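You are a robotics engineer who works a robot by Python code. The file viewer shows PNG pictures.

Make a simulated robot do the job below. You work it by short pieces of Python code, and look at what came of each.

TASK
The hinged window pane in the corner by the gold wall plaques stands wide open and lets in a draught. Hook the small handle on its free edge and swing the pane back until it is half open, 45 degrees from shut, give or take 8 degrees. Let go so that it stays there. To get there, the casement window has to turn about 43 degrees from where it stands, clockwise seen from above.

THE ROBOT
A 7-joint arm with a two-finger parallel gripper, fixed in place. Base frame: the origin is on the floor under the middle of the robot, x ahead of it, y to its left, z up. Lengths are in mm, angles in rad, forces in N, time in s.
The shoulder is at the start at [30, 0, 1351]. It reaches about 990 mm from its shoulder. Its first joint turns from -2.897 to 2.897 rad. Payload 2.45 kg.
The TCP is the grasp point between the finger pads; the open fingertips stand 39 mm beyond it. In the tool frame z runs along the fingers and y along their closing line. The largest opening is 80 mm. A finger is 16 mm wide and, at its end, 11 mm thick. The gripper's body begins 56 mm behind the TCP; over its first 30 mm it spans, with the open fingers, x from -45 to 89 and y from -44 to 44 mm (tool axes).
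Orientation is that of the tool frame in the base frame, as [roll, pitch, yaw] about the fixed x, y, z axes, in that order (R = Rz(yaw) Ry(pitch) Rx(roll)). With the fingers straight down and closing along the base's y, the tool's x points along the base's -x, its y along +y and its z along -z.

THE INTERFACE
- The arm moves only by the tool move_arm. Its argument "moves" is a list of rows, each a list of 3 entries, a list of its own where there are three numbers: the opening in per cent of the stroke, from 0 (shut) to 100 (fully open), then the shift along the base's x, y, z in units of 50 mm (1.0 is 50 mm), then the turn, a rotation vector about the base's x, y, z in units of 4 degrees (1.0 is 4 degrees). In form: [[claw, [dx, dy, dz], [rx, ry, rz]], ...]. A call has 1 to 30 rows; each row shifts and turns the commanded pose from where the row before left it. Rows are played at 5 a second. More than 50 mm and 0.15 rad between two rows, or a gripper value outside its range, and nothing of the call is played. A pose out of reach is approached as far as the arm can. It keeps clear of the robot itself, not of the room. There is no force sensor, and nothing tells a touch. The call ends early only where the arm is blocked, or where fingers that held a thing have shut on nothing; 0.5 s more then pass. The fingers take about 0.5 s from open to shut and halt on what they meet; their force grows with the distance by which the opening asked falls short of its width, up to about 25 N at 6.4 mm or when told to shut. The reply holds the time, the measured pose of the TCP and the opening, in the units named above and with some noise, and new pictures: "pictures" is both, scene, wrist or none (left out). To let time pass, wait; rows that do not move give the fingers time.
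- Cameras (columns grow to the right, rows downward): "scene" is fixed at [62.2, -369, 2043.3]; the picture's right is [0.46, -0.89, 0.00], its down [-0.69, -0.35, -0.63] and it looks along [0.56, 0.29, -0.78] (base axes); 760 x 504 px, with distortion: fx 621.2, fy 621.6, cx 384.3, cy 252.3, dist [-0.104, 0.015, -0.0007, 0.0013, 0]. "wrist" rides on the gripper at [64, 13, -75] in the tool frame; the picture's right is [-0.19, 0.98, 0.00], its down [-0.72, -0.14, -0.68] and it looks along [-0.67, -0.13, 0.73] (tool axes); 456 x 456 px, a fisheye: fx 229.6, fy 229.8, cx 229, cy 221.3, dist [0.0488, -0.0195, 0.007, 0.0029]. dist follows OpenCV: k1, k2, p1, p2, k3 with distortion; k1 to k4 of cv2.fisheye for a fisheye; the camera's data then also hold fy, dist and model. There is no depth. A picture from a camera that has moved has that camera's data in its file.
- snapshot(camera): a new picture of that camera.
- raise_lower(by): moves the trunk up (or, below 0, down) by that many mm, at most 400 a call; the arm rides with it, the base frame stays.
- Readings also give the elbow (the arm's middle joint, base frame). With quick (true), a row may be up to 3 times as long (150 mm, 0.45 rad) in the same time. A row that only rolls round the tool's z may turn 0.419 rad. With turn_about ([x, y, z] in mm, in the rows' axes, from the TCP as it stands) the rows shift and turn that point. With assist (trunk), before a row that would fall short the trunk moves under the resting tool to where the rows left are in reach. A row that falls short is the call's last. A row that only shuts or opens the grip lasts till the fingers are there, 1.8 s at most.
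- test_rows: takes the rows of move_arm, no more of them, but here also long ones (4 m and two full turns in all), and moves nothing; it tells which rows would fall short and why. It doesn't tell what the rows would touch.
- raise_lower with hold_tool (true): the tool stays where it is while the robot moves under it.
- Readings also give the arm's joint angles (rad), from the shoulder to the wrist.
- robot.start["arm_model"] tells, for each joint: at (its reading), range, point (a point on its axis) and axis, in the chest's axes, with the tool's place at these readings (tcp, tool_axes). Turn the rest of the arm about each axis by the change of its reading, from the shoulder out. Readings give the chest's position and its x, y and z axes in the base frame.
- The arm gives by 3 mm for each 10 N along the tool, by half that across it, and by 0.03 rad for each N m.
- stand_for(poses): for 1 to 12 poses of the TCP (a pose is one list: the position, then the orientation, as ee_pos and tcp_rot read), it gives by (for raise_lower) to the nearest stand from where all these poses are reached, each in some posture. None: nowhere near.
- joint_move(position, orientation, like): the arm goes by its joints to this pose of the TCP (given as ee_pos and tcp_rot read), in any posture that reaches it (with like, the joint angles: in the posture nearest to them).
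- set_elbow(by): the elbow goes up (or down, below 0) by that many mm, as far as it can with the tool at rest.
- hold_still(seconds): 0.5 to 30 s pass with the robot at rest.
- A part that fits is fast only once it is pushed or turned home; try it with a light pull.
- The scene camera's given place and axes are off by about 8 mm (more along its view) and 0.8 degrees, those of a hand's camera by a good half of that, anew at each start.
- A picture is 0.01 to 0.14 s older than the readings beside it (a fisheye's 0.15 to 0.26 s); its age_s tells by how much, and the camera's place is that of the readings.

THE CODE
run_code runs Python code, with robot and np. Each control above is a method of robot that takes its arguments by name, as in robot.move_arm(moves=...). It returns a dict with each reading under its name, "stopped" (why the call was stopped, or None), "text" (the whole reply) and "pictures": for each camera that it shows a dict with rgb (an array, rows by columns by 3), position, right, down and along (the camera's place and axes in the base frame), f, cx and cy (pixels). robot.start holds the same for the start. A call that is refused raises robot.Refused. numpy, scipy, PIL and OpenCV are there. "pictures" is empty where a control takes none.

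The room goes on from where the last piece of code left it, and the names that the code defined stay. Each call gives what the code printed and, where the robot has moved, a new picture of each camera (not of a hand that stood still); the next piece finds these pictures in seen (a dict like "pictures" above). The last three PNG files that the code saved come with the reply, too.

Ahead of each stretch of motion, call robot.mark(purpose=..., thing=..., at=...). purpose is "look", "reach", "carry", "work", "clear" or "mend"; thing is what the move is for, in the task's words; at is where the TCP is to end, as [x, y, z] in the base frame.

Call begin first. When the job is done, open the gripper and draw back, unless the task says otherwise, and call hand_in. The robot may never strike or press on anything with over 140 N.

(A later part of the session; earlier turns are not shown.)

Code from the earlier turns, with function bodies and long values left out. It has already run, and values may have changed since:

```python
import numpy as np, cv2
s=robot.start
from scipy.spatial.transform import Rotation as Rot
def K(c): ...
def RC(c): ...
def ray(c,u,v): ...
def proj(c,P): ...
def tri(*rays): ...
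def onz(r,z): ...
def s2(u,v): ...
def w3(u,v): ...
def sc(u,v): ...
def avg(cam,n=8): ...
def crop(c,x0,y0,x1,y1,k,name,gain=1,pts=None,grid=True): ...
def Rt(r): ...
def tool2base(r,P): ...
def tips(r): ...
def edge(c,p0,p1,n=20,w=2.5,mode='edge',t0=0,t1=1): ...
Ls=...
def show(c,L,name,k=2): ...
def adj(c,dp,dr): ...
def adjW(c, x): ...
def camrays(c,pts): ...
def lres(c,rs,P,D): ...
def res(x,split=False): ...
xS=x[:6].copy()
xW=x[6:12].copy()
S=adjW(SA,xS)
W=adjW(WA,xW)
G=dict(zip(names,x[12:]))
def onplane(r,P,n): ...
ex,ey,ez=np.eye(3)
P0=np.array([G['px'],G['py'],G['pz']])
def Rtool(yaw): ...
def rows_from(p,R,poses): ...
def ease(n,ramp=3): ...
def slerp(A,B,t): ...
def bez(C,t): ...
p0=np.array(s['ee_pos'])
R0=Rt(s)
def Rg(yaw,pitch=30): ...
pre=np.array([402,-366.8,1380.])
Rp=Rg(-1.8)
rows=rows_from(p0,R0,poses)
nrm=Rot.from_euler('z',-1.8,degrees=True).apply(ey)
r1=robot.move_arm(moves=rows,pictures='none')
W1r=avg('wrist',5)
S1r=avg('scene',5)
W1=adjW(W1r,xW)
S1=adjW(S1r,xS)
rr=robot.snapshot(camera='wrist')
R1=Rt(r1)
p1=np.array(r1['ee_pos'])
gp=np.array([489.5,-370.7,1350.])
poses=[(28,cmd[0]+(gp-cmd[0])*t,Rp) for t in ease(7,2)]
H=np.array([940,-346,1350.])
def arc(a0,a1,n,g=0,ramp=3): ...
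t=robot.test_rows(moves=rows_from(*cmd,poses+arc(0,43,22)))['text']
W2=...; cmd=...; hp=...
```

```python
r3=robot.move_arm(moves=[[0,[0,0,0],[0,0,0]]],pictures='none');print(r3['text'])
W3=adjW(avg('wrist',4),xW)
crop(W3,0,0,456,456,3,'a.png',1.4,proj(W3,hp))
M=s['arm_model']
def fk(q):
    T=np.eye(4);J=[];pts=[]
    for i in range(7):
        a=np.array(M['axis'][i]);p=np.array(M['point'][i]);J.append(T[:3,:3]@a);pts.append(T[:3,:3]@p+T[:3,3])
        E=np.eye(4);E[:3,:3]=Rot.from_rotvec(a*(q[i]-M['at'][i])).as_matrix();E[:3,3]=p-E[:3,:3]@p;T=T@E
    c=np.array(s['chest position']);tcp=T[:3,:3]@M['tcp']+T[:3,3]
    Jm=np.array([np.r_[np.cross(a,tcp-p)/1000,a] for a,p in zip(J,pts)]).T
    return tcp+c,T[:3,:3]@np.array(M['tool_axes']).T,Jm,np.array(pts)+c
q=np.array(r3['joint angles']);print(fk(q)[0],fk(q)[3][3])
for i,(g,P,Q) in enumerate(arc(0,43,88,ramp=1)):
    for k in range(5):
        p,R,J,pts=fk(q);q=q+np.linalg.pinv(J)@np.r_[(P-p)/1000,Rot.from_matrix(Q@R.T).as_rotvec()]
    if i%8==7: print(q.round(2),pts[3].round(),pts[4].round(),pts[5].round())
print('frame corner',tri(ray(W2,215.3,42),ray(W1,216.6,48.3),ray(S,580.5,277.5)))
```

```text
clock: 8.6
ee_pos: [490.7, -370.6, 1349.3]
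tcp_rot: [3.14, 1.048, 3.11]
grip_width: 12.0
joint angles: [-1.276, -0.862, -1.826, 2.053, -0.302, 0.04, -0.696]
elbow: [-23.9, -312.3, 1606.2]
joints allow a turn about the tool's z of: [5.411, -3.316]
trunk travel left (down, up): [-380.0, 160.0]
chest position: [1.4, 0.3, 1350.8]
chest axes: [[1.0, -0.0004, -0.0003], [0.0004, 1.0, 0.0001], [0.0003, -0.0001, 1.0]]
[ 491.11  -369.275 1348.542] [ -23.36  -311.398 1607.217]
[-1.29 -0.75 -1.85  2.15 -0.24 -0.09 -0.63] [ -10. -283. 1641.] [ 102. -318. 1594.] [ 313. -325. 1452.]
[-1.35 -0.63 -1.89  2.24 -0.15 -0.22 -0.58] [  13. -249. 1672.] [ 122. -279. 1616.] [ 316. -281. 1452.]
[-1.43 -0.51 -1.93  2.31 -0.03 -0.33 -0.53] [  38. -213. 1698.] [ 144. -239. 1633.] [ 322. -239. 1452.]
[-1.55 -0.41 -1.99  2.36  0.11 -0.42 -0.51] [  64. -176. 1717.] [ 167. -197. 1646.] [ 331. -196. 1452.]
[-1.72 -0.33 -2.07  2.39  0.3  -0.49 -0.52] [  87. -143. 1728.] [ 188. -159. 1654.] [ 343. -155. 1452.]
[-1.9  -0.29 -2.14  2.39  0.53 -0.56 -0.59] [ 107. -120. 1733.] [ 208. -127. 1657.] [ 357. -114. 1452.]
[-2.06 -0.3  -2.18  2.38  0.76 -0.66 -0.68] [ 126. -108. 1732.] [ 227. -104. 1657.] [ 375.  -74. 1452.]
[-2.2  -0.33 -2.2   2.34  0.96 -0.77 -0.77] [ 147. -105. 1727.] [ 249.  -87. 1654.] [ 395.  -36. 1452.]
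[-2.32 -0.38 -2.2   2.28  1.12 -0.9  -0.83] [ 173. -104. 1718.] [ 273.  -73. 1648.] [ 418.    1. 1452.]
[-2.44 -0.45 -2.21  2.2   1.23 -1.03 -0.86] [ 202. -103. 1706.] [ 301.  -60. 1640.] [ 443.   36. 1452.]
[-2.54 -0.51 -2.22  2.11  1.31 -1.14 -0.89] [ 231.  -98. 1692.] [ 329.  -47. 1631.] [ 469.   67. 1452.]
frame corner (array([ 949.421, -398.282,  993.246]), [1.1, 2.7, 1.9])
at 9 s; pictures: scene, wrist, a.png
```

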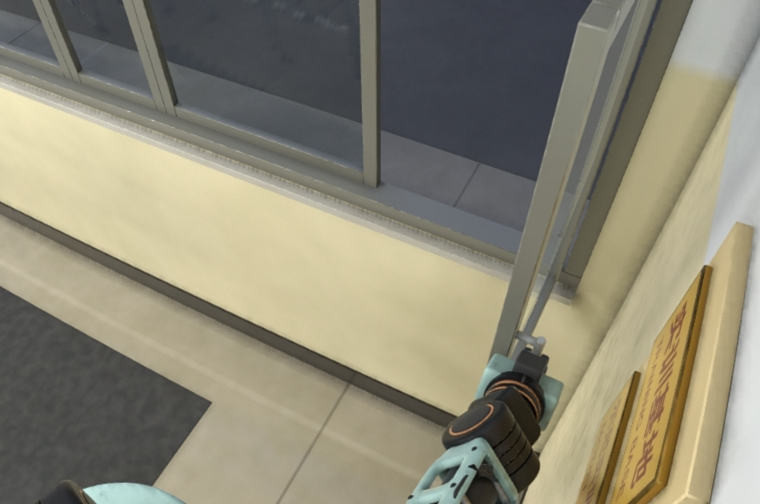

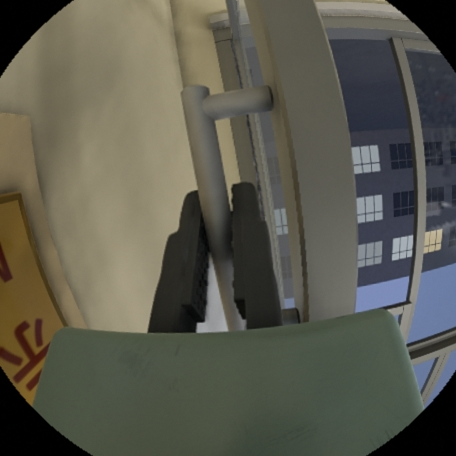

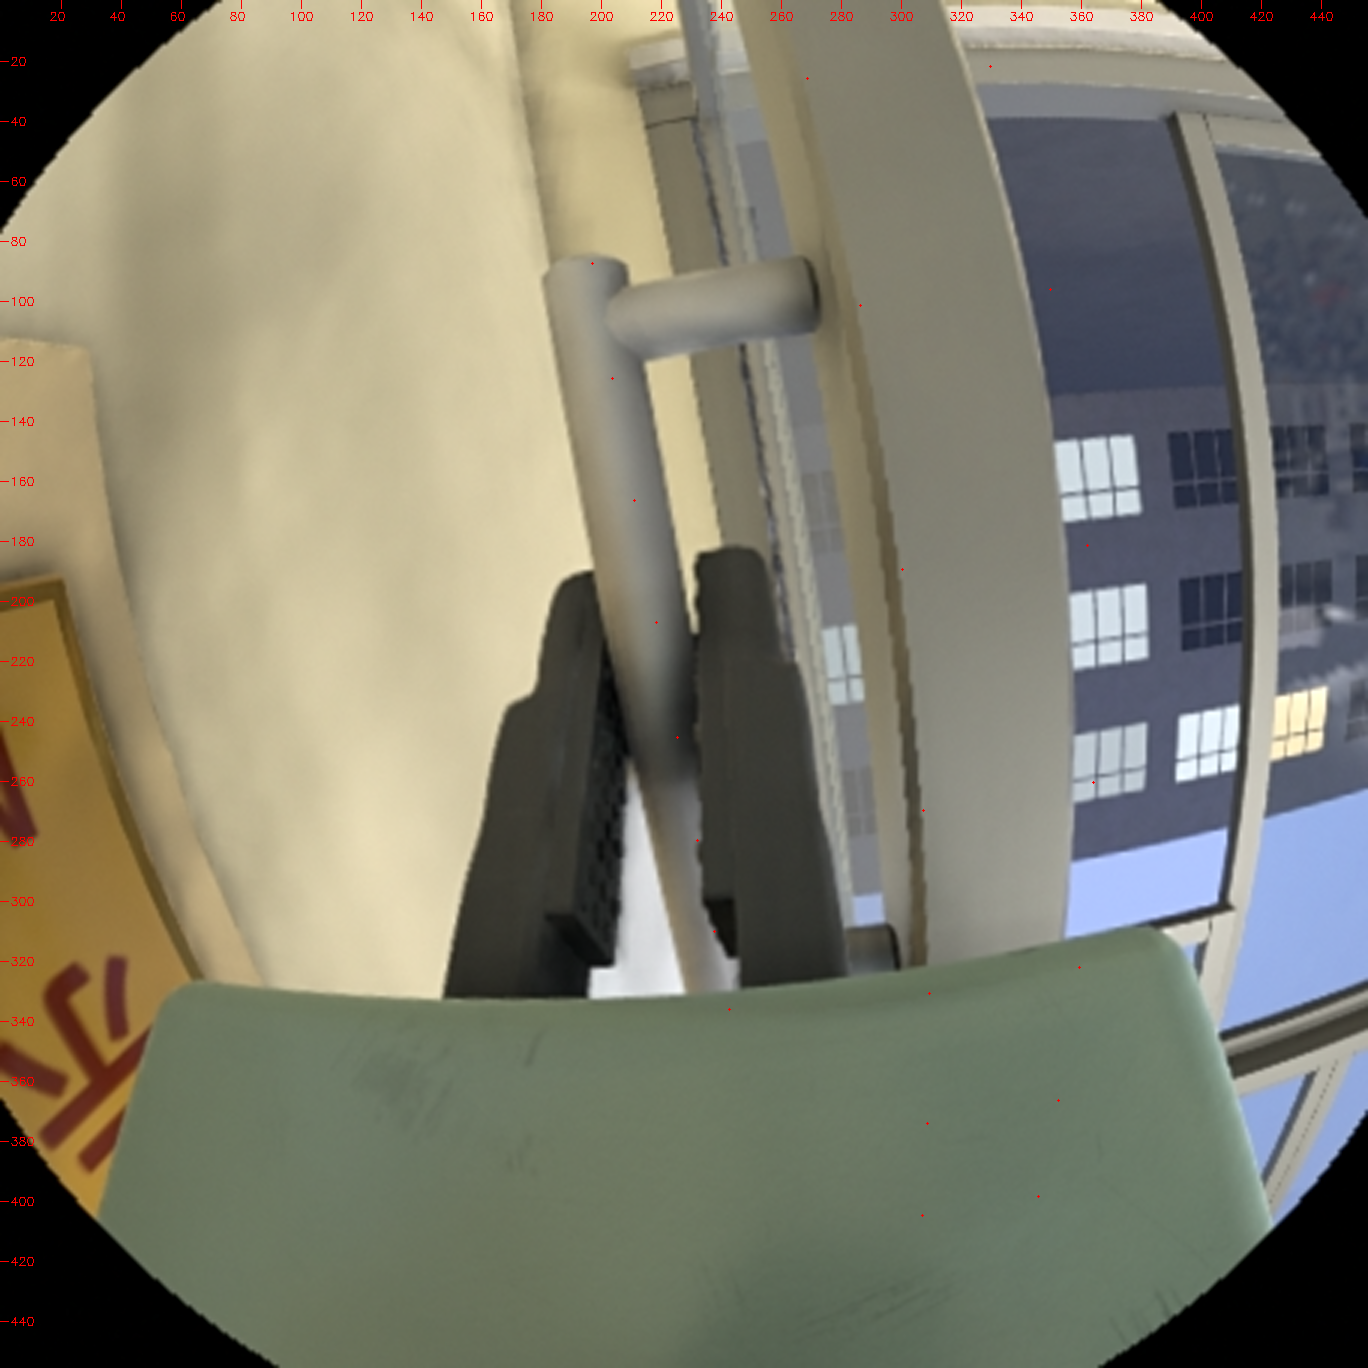

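```python
H=np.array([942,-346,1350.])
poses=arc(0,43,24);rows=rows_from(*cmd,poses)
t=robot.test_rows(moves=rows)['text'];print(t)
if 'every row' in t:
    robot.mark(purpose='work',thing='window pane, by its small handle',at=poses[-1][1].tolist())
    r4=robot.move_arm(moves=rows,pictures='none');print(r4['text'],r4['stopped']);cmd=(poses[-1][1].copy(),poses[-1][2].copy());print(cmd[0])
    W4=adjW(avg('wrist',4),xW);S4=adjW(avg('scene',4),xS)
    def model(a): 
        P=np.array([[487.5,-369.9,z] for z in np.linspace(1290,1407,8)]+[[470.5,y,z] for y in(-317.3,-339) for z in np.linspace(995,1815,24)]+[[470.5+d,-339-d*.0314,995] for d in np.linspace(0,470,15)])
        return H+Rot.from_euler('z',-a,degrees=True).apply(P-H)
    crop(W4,0,0,456,456,3,'a.png',1.4,proj(W4,model(43)))
    crop(S4,0,0,760,504,2,'b.png',1.1,proj(S4,model(43)))
```

```text
every row is in reach
clock: 13.8
ee_pos: [599.4, -63.8, 1348.4]
tcp_rot: [-3.141, 1.052, 2.357]
grip_width: 12.0
joint angles: [-2.438, -0.606, -2.079, 2.1, 1.262, -1.246, -0.925]
elbow: [240.9, -132.6, 1672.4]
joints allow a turn about the tool's z of: [4.363, -2.094]
trunk travel left (down, up): [-380.0, 160.0]
chest position: [2.2, -1.8, 1350.8]
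chest axes: [[1.0, -0.0003, -0.0018], [0.0003, 1.0, 0.0015], [0.0018, -0.0015, 1.0]] None
[ 594.217  -55.46  1350.   ]
at 14 s; pictures: scene, wrist, a.png, b.png
```

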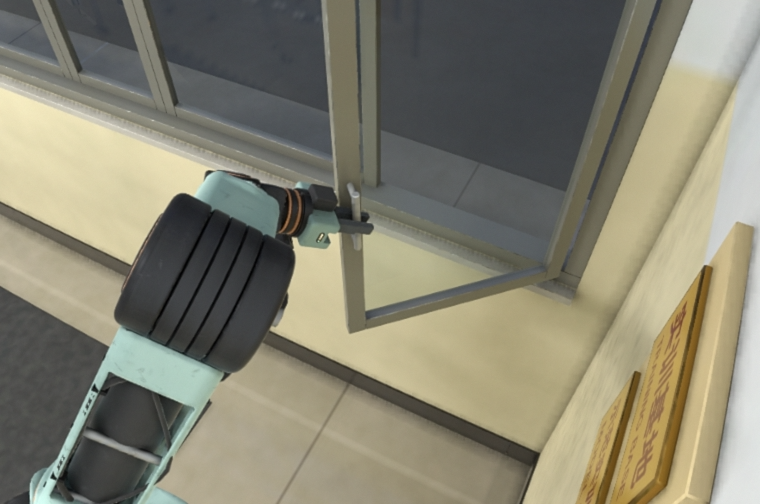

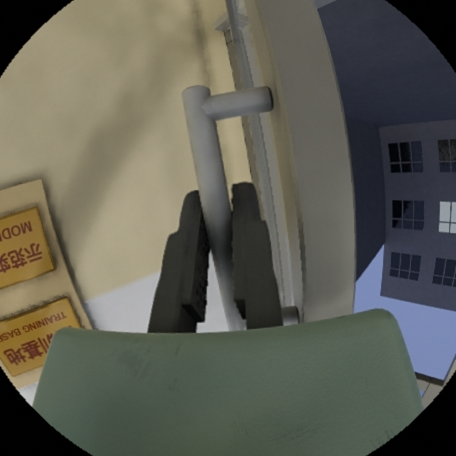

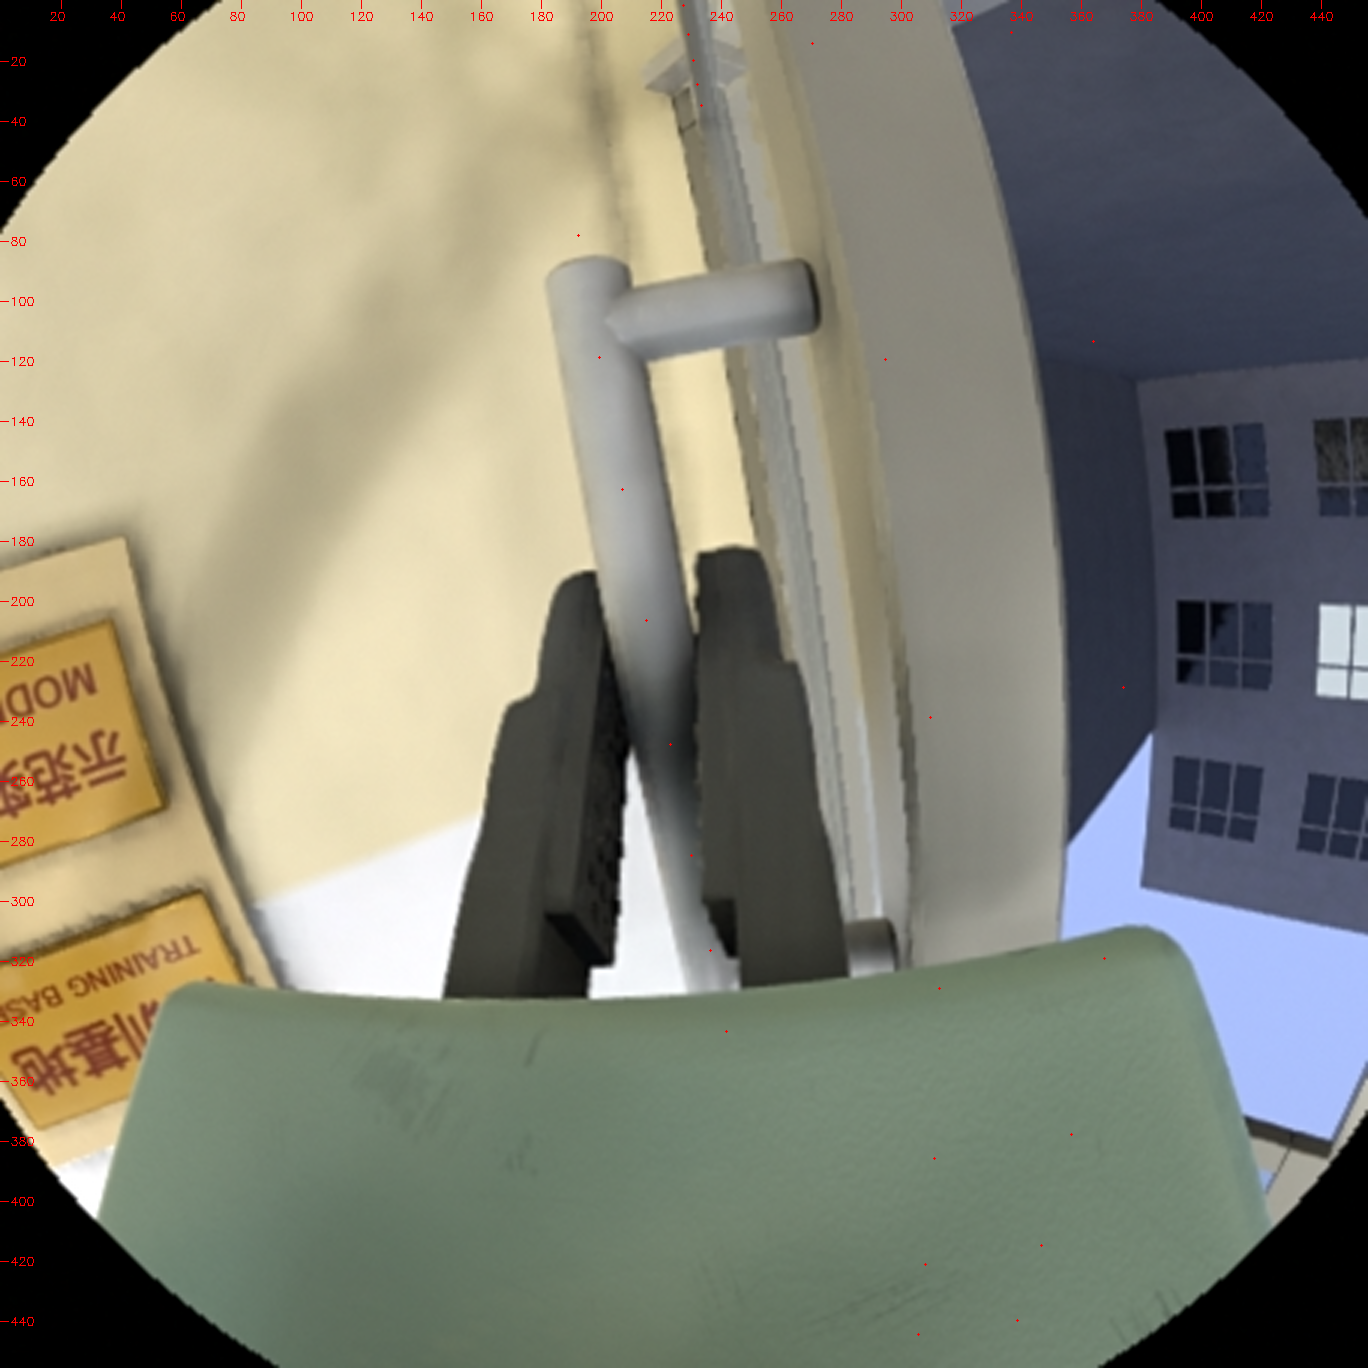

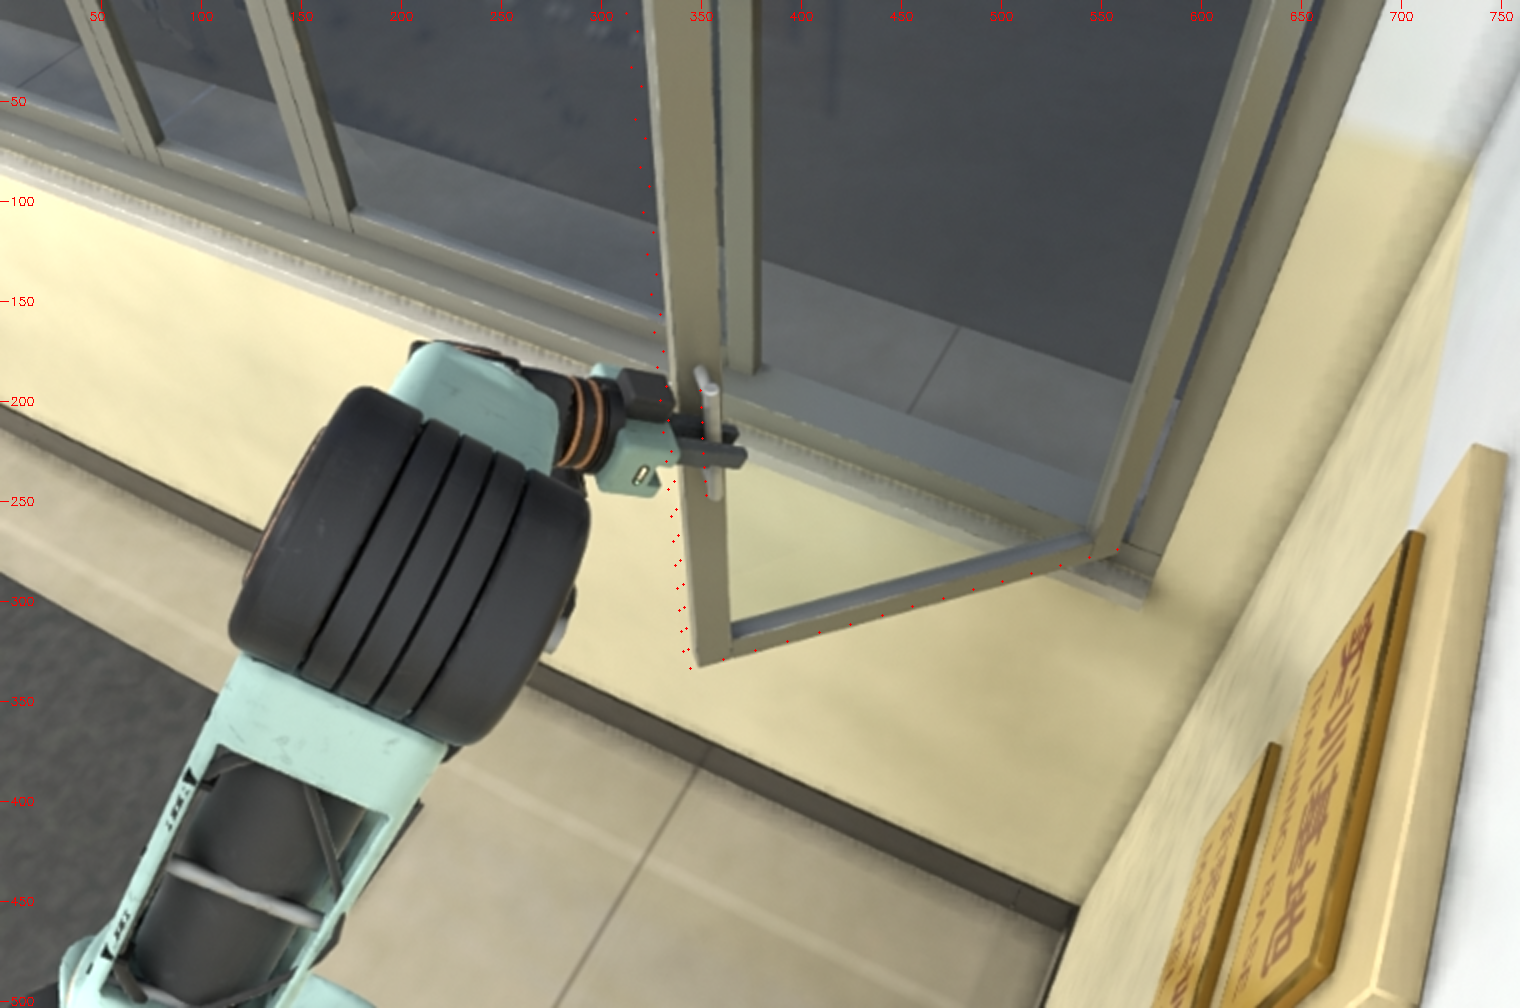

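```python
def pane_angle(Sx):
    e=edge(Sx,(370,327),(515,289),20,3.5);pts=np.array([onz(ray(Sx,*p),G['pz']) for p in e])
    d=np.linalg.svd(pts[:,:2]-pts[:,:2].mean(0))[2][0]
    e2=edge(Sx,(395,222),(480,254),20,4);e2=Ls['sillY'];p2=np.array([onz(ray(Sx,*p),930) for p in e2])
    d2=np.linalg.svd(p2[:,:2]-p2[:,:2].mean(0))[2][0]
    return len(e),np.degrees(np.arccos(abs(d@d2))).round(2)
print('open by',pane_angle(S4))
Re=cmd[1];rel=cmd[0]+np.r_[(np.array(r4['ee_pos'])-cmd[0])[:2]-[1,0],0]
back=-Rot.from_euler('z',-44.8,degrees=True).apply(ex)
end=rel+back*115+[0,0,30]
out=[(28,rel,Re),(28,rel,Re),(28,rel,Re)]
for t in ease(9,2):
    d=115*t;out.append((28 if d<55 else min(100,28+72*(d-45)/65),rel+(end-rel)*t,Re))
print([(round(g),q.round()) for g,q,Q in out])
print(robot.test_rows(moves=rows_from(*cmd,out))['text'])
```

```text
open by (20, np.float64(44.46))
[(28, array([ 598.,  -64., 1350.])), (28, array([ 598.,  -64., 1350.])), (28, array([ 598.,  -64., 1350.])), (28, array([ 595.,  -61., 1351.])), (28, array([ 587.,  -52., 1354.])), (28, array([ 575.,  -41., 1359.])), (28, array([ 563.,  -29., 1363.])), (51, array([ 552.,  -17., 1367.])), (69, array([ 540.,   -6., 1371.])), (87, array([ 528.,    6., 1376.])), (100, array([ 520.,   14., 1379.])), (100, array([ 517.,   17., 1380.]))]
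every row is in reach
at 14 s; pictures: scene, wrist
```

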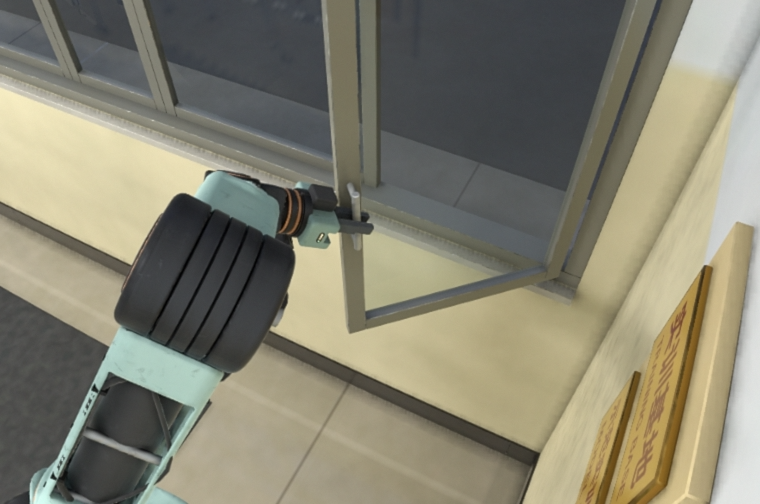

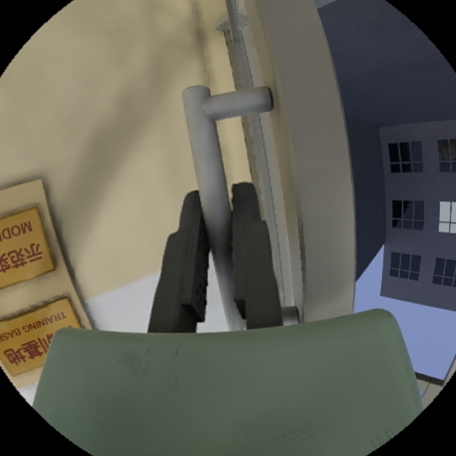

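```python
robot.mark(purpose='clear',thing='small handle on the window pane',at=end.tolist())
r5=robot.move_arm(moves=rows_from(*cmd,[(28,rel,Re),(28,rel,Re)]),pictures='none');print(r5['text']);cmd=(rel.copy(),Re)
lat=(np.array(r5['ee_pos'])-np.array(r4['ee_pos']))@Re[:,1];print('sideways',lat)
if r5['grip_width']>19 and abs(lat)<3 and not r5['stopped']:
    out=[(g,rel+(end-rel)*t,Re) for g,t in zip([28,28,28,28,28,50,75,100,100],ease(9,2))]
    r6=robot.move_arm(moves=rows_from(*cmd,out),pictures='none');print(r6['text']);cmd=(end.copy(),Re)
    S6=adjW(avg('scene',3),xS);print('open by',pane_angle(S6))
    robot.hold_still(seconds=2)
    S7=adjW(avg('scene',3),xS);print('after 2 s',pane_angle(S7))
```

```text
clock: 16.1
ee_pos: [599.8, -63.7, 1349.8]
tcp_rot: [3.14, 1.05, 2.358]
grip_width: 22.9
joint angles: [-2.431, -0.609, -2.077, 2.096, 1.26, -1.239, -0.932]
elbow: [240.5, -132.4, 1672.0]
joints allow a turn about the tool's z of: [4.363, -2.094]
trunk travel left (down, up): [-380.0, 160.0]
chest position: [1.6, 0.2, 1350.3]
chest axes: [[1.0, 0.0, -0.0003], [0.0, 1.0, 0.0], [0.0003, 0.0, 1.0]]
sideways 0.3528107576390699
clock: 19.1
ee_pos: [519.0, 17.4, 1378.7]
tcp_rot: [-3.141, 1.051, 2.364]
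grip_width: 79.8
joint angles: [-2.477, -0.442, -1.92, 2.248, 1.477, -1.326, -0.843]
elbow: [200.5, -84.8, 1711.9]
joints allow a turn about the tool's z of: [3.84, -2.094]
trunk travel left (down, up): [-380.0, 160.0]
chest position: [1.4, -0.2, 1350.8]
chest axes: [[1.0, 0.0005, -0.0014], [-0.0005, 1.0, -0.0001], [0.0014, 0.0001, 1.0]]
open by (20, np.float64(44.43))
after 2 s (20, np.float64(44.43))
at 21 s; pictures: scene, wrist
```

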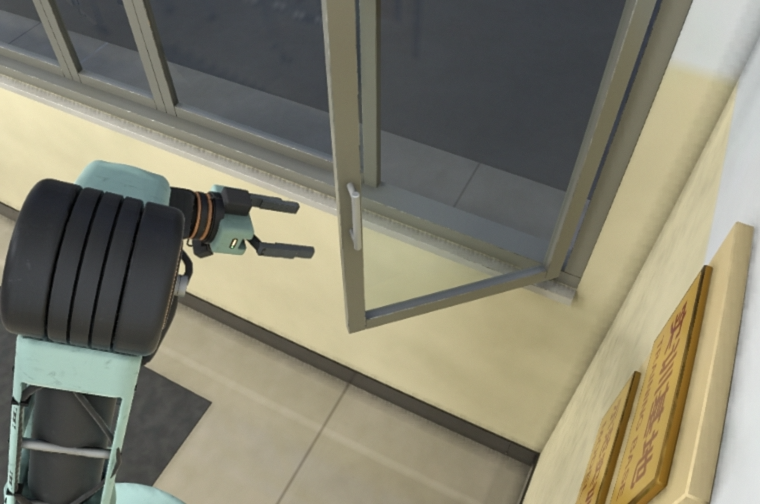

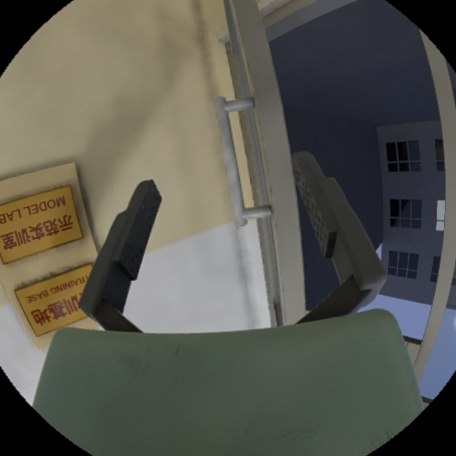

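Request:
hand_in()

```text
Handed in.
```

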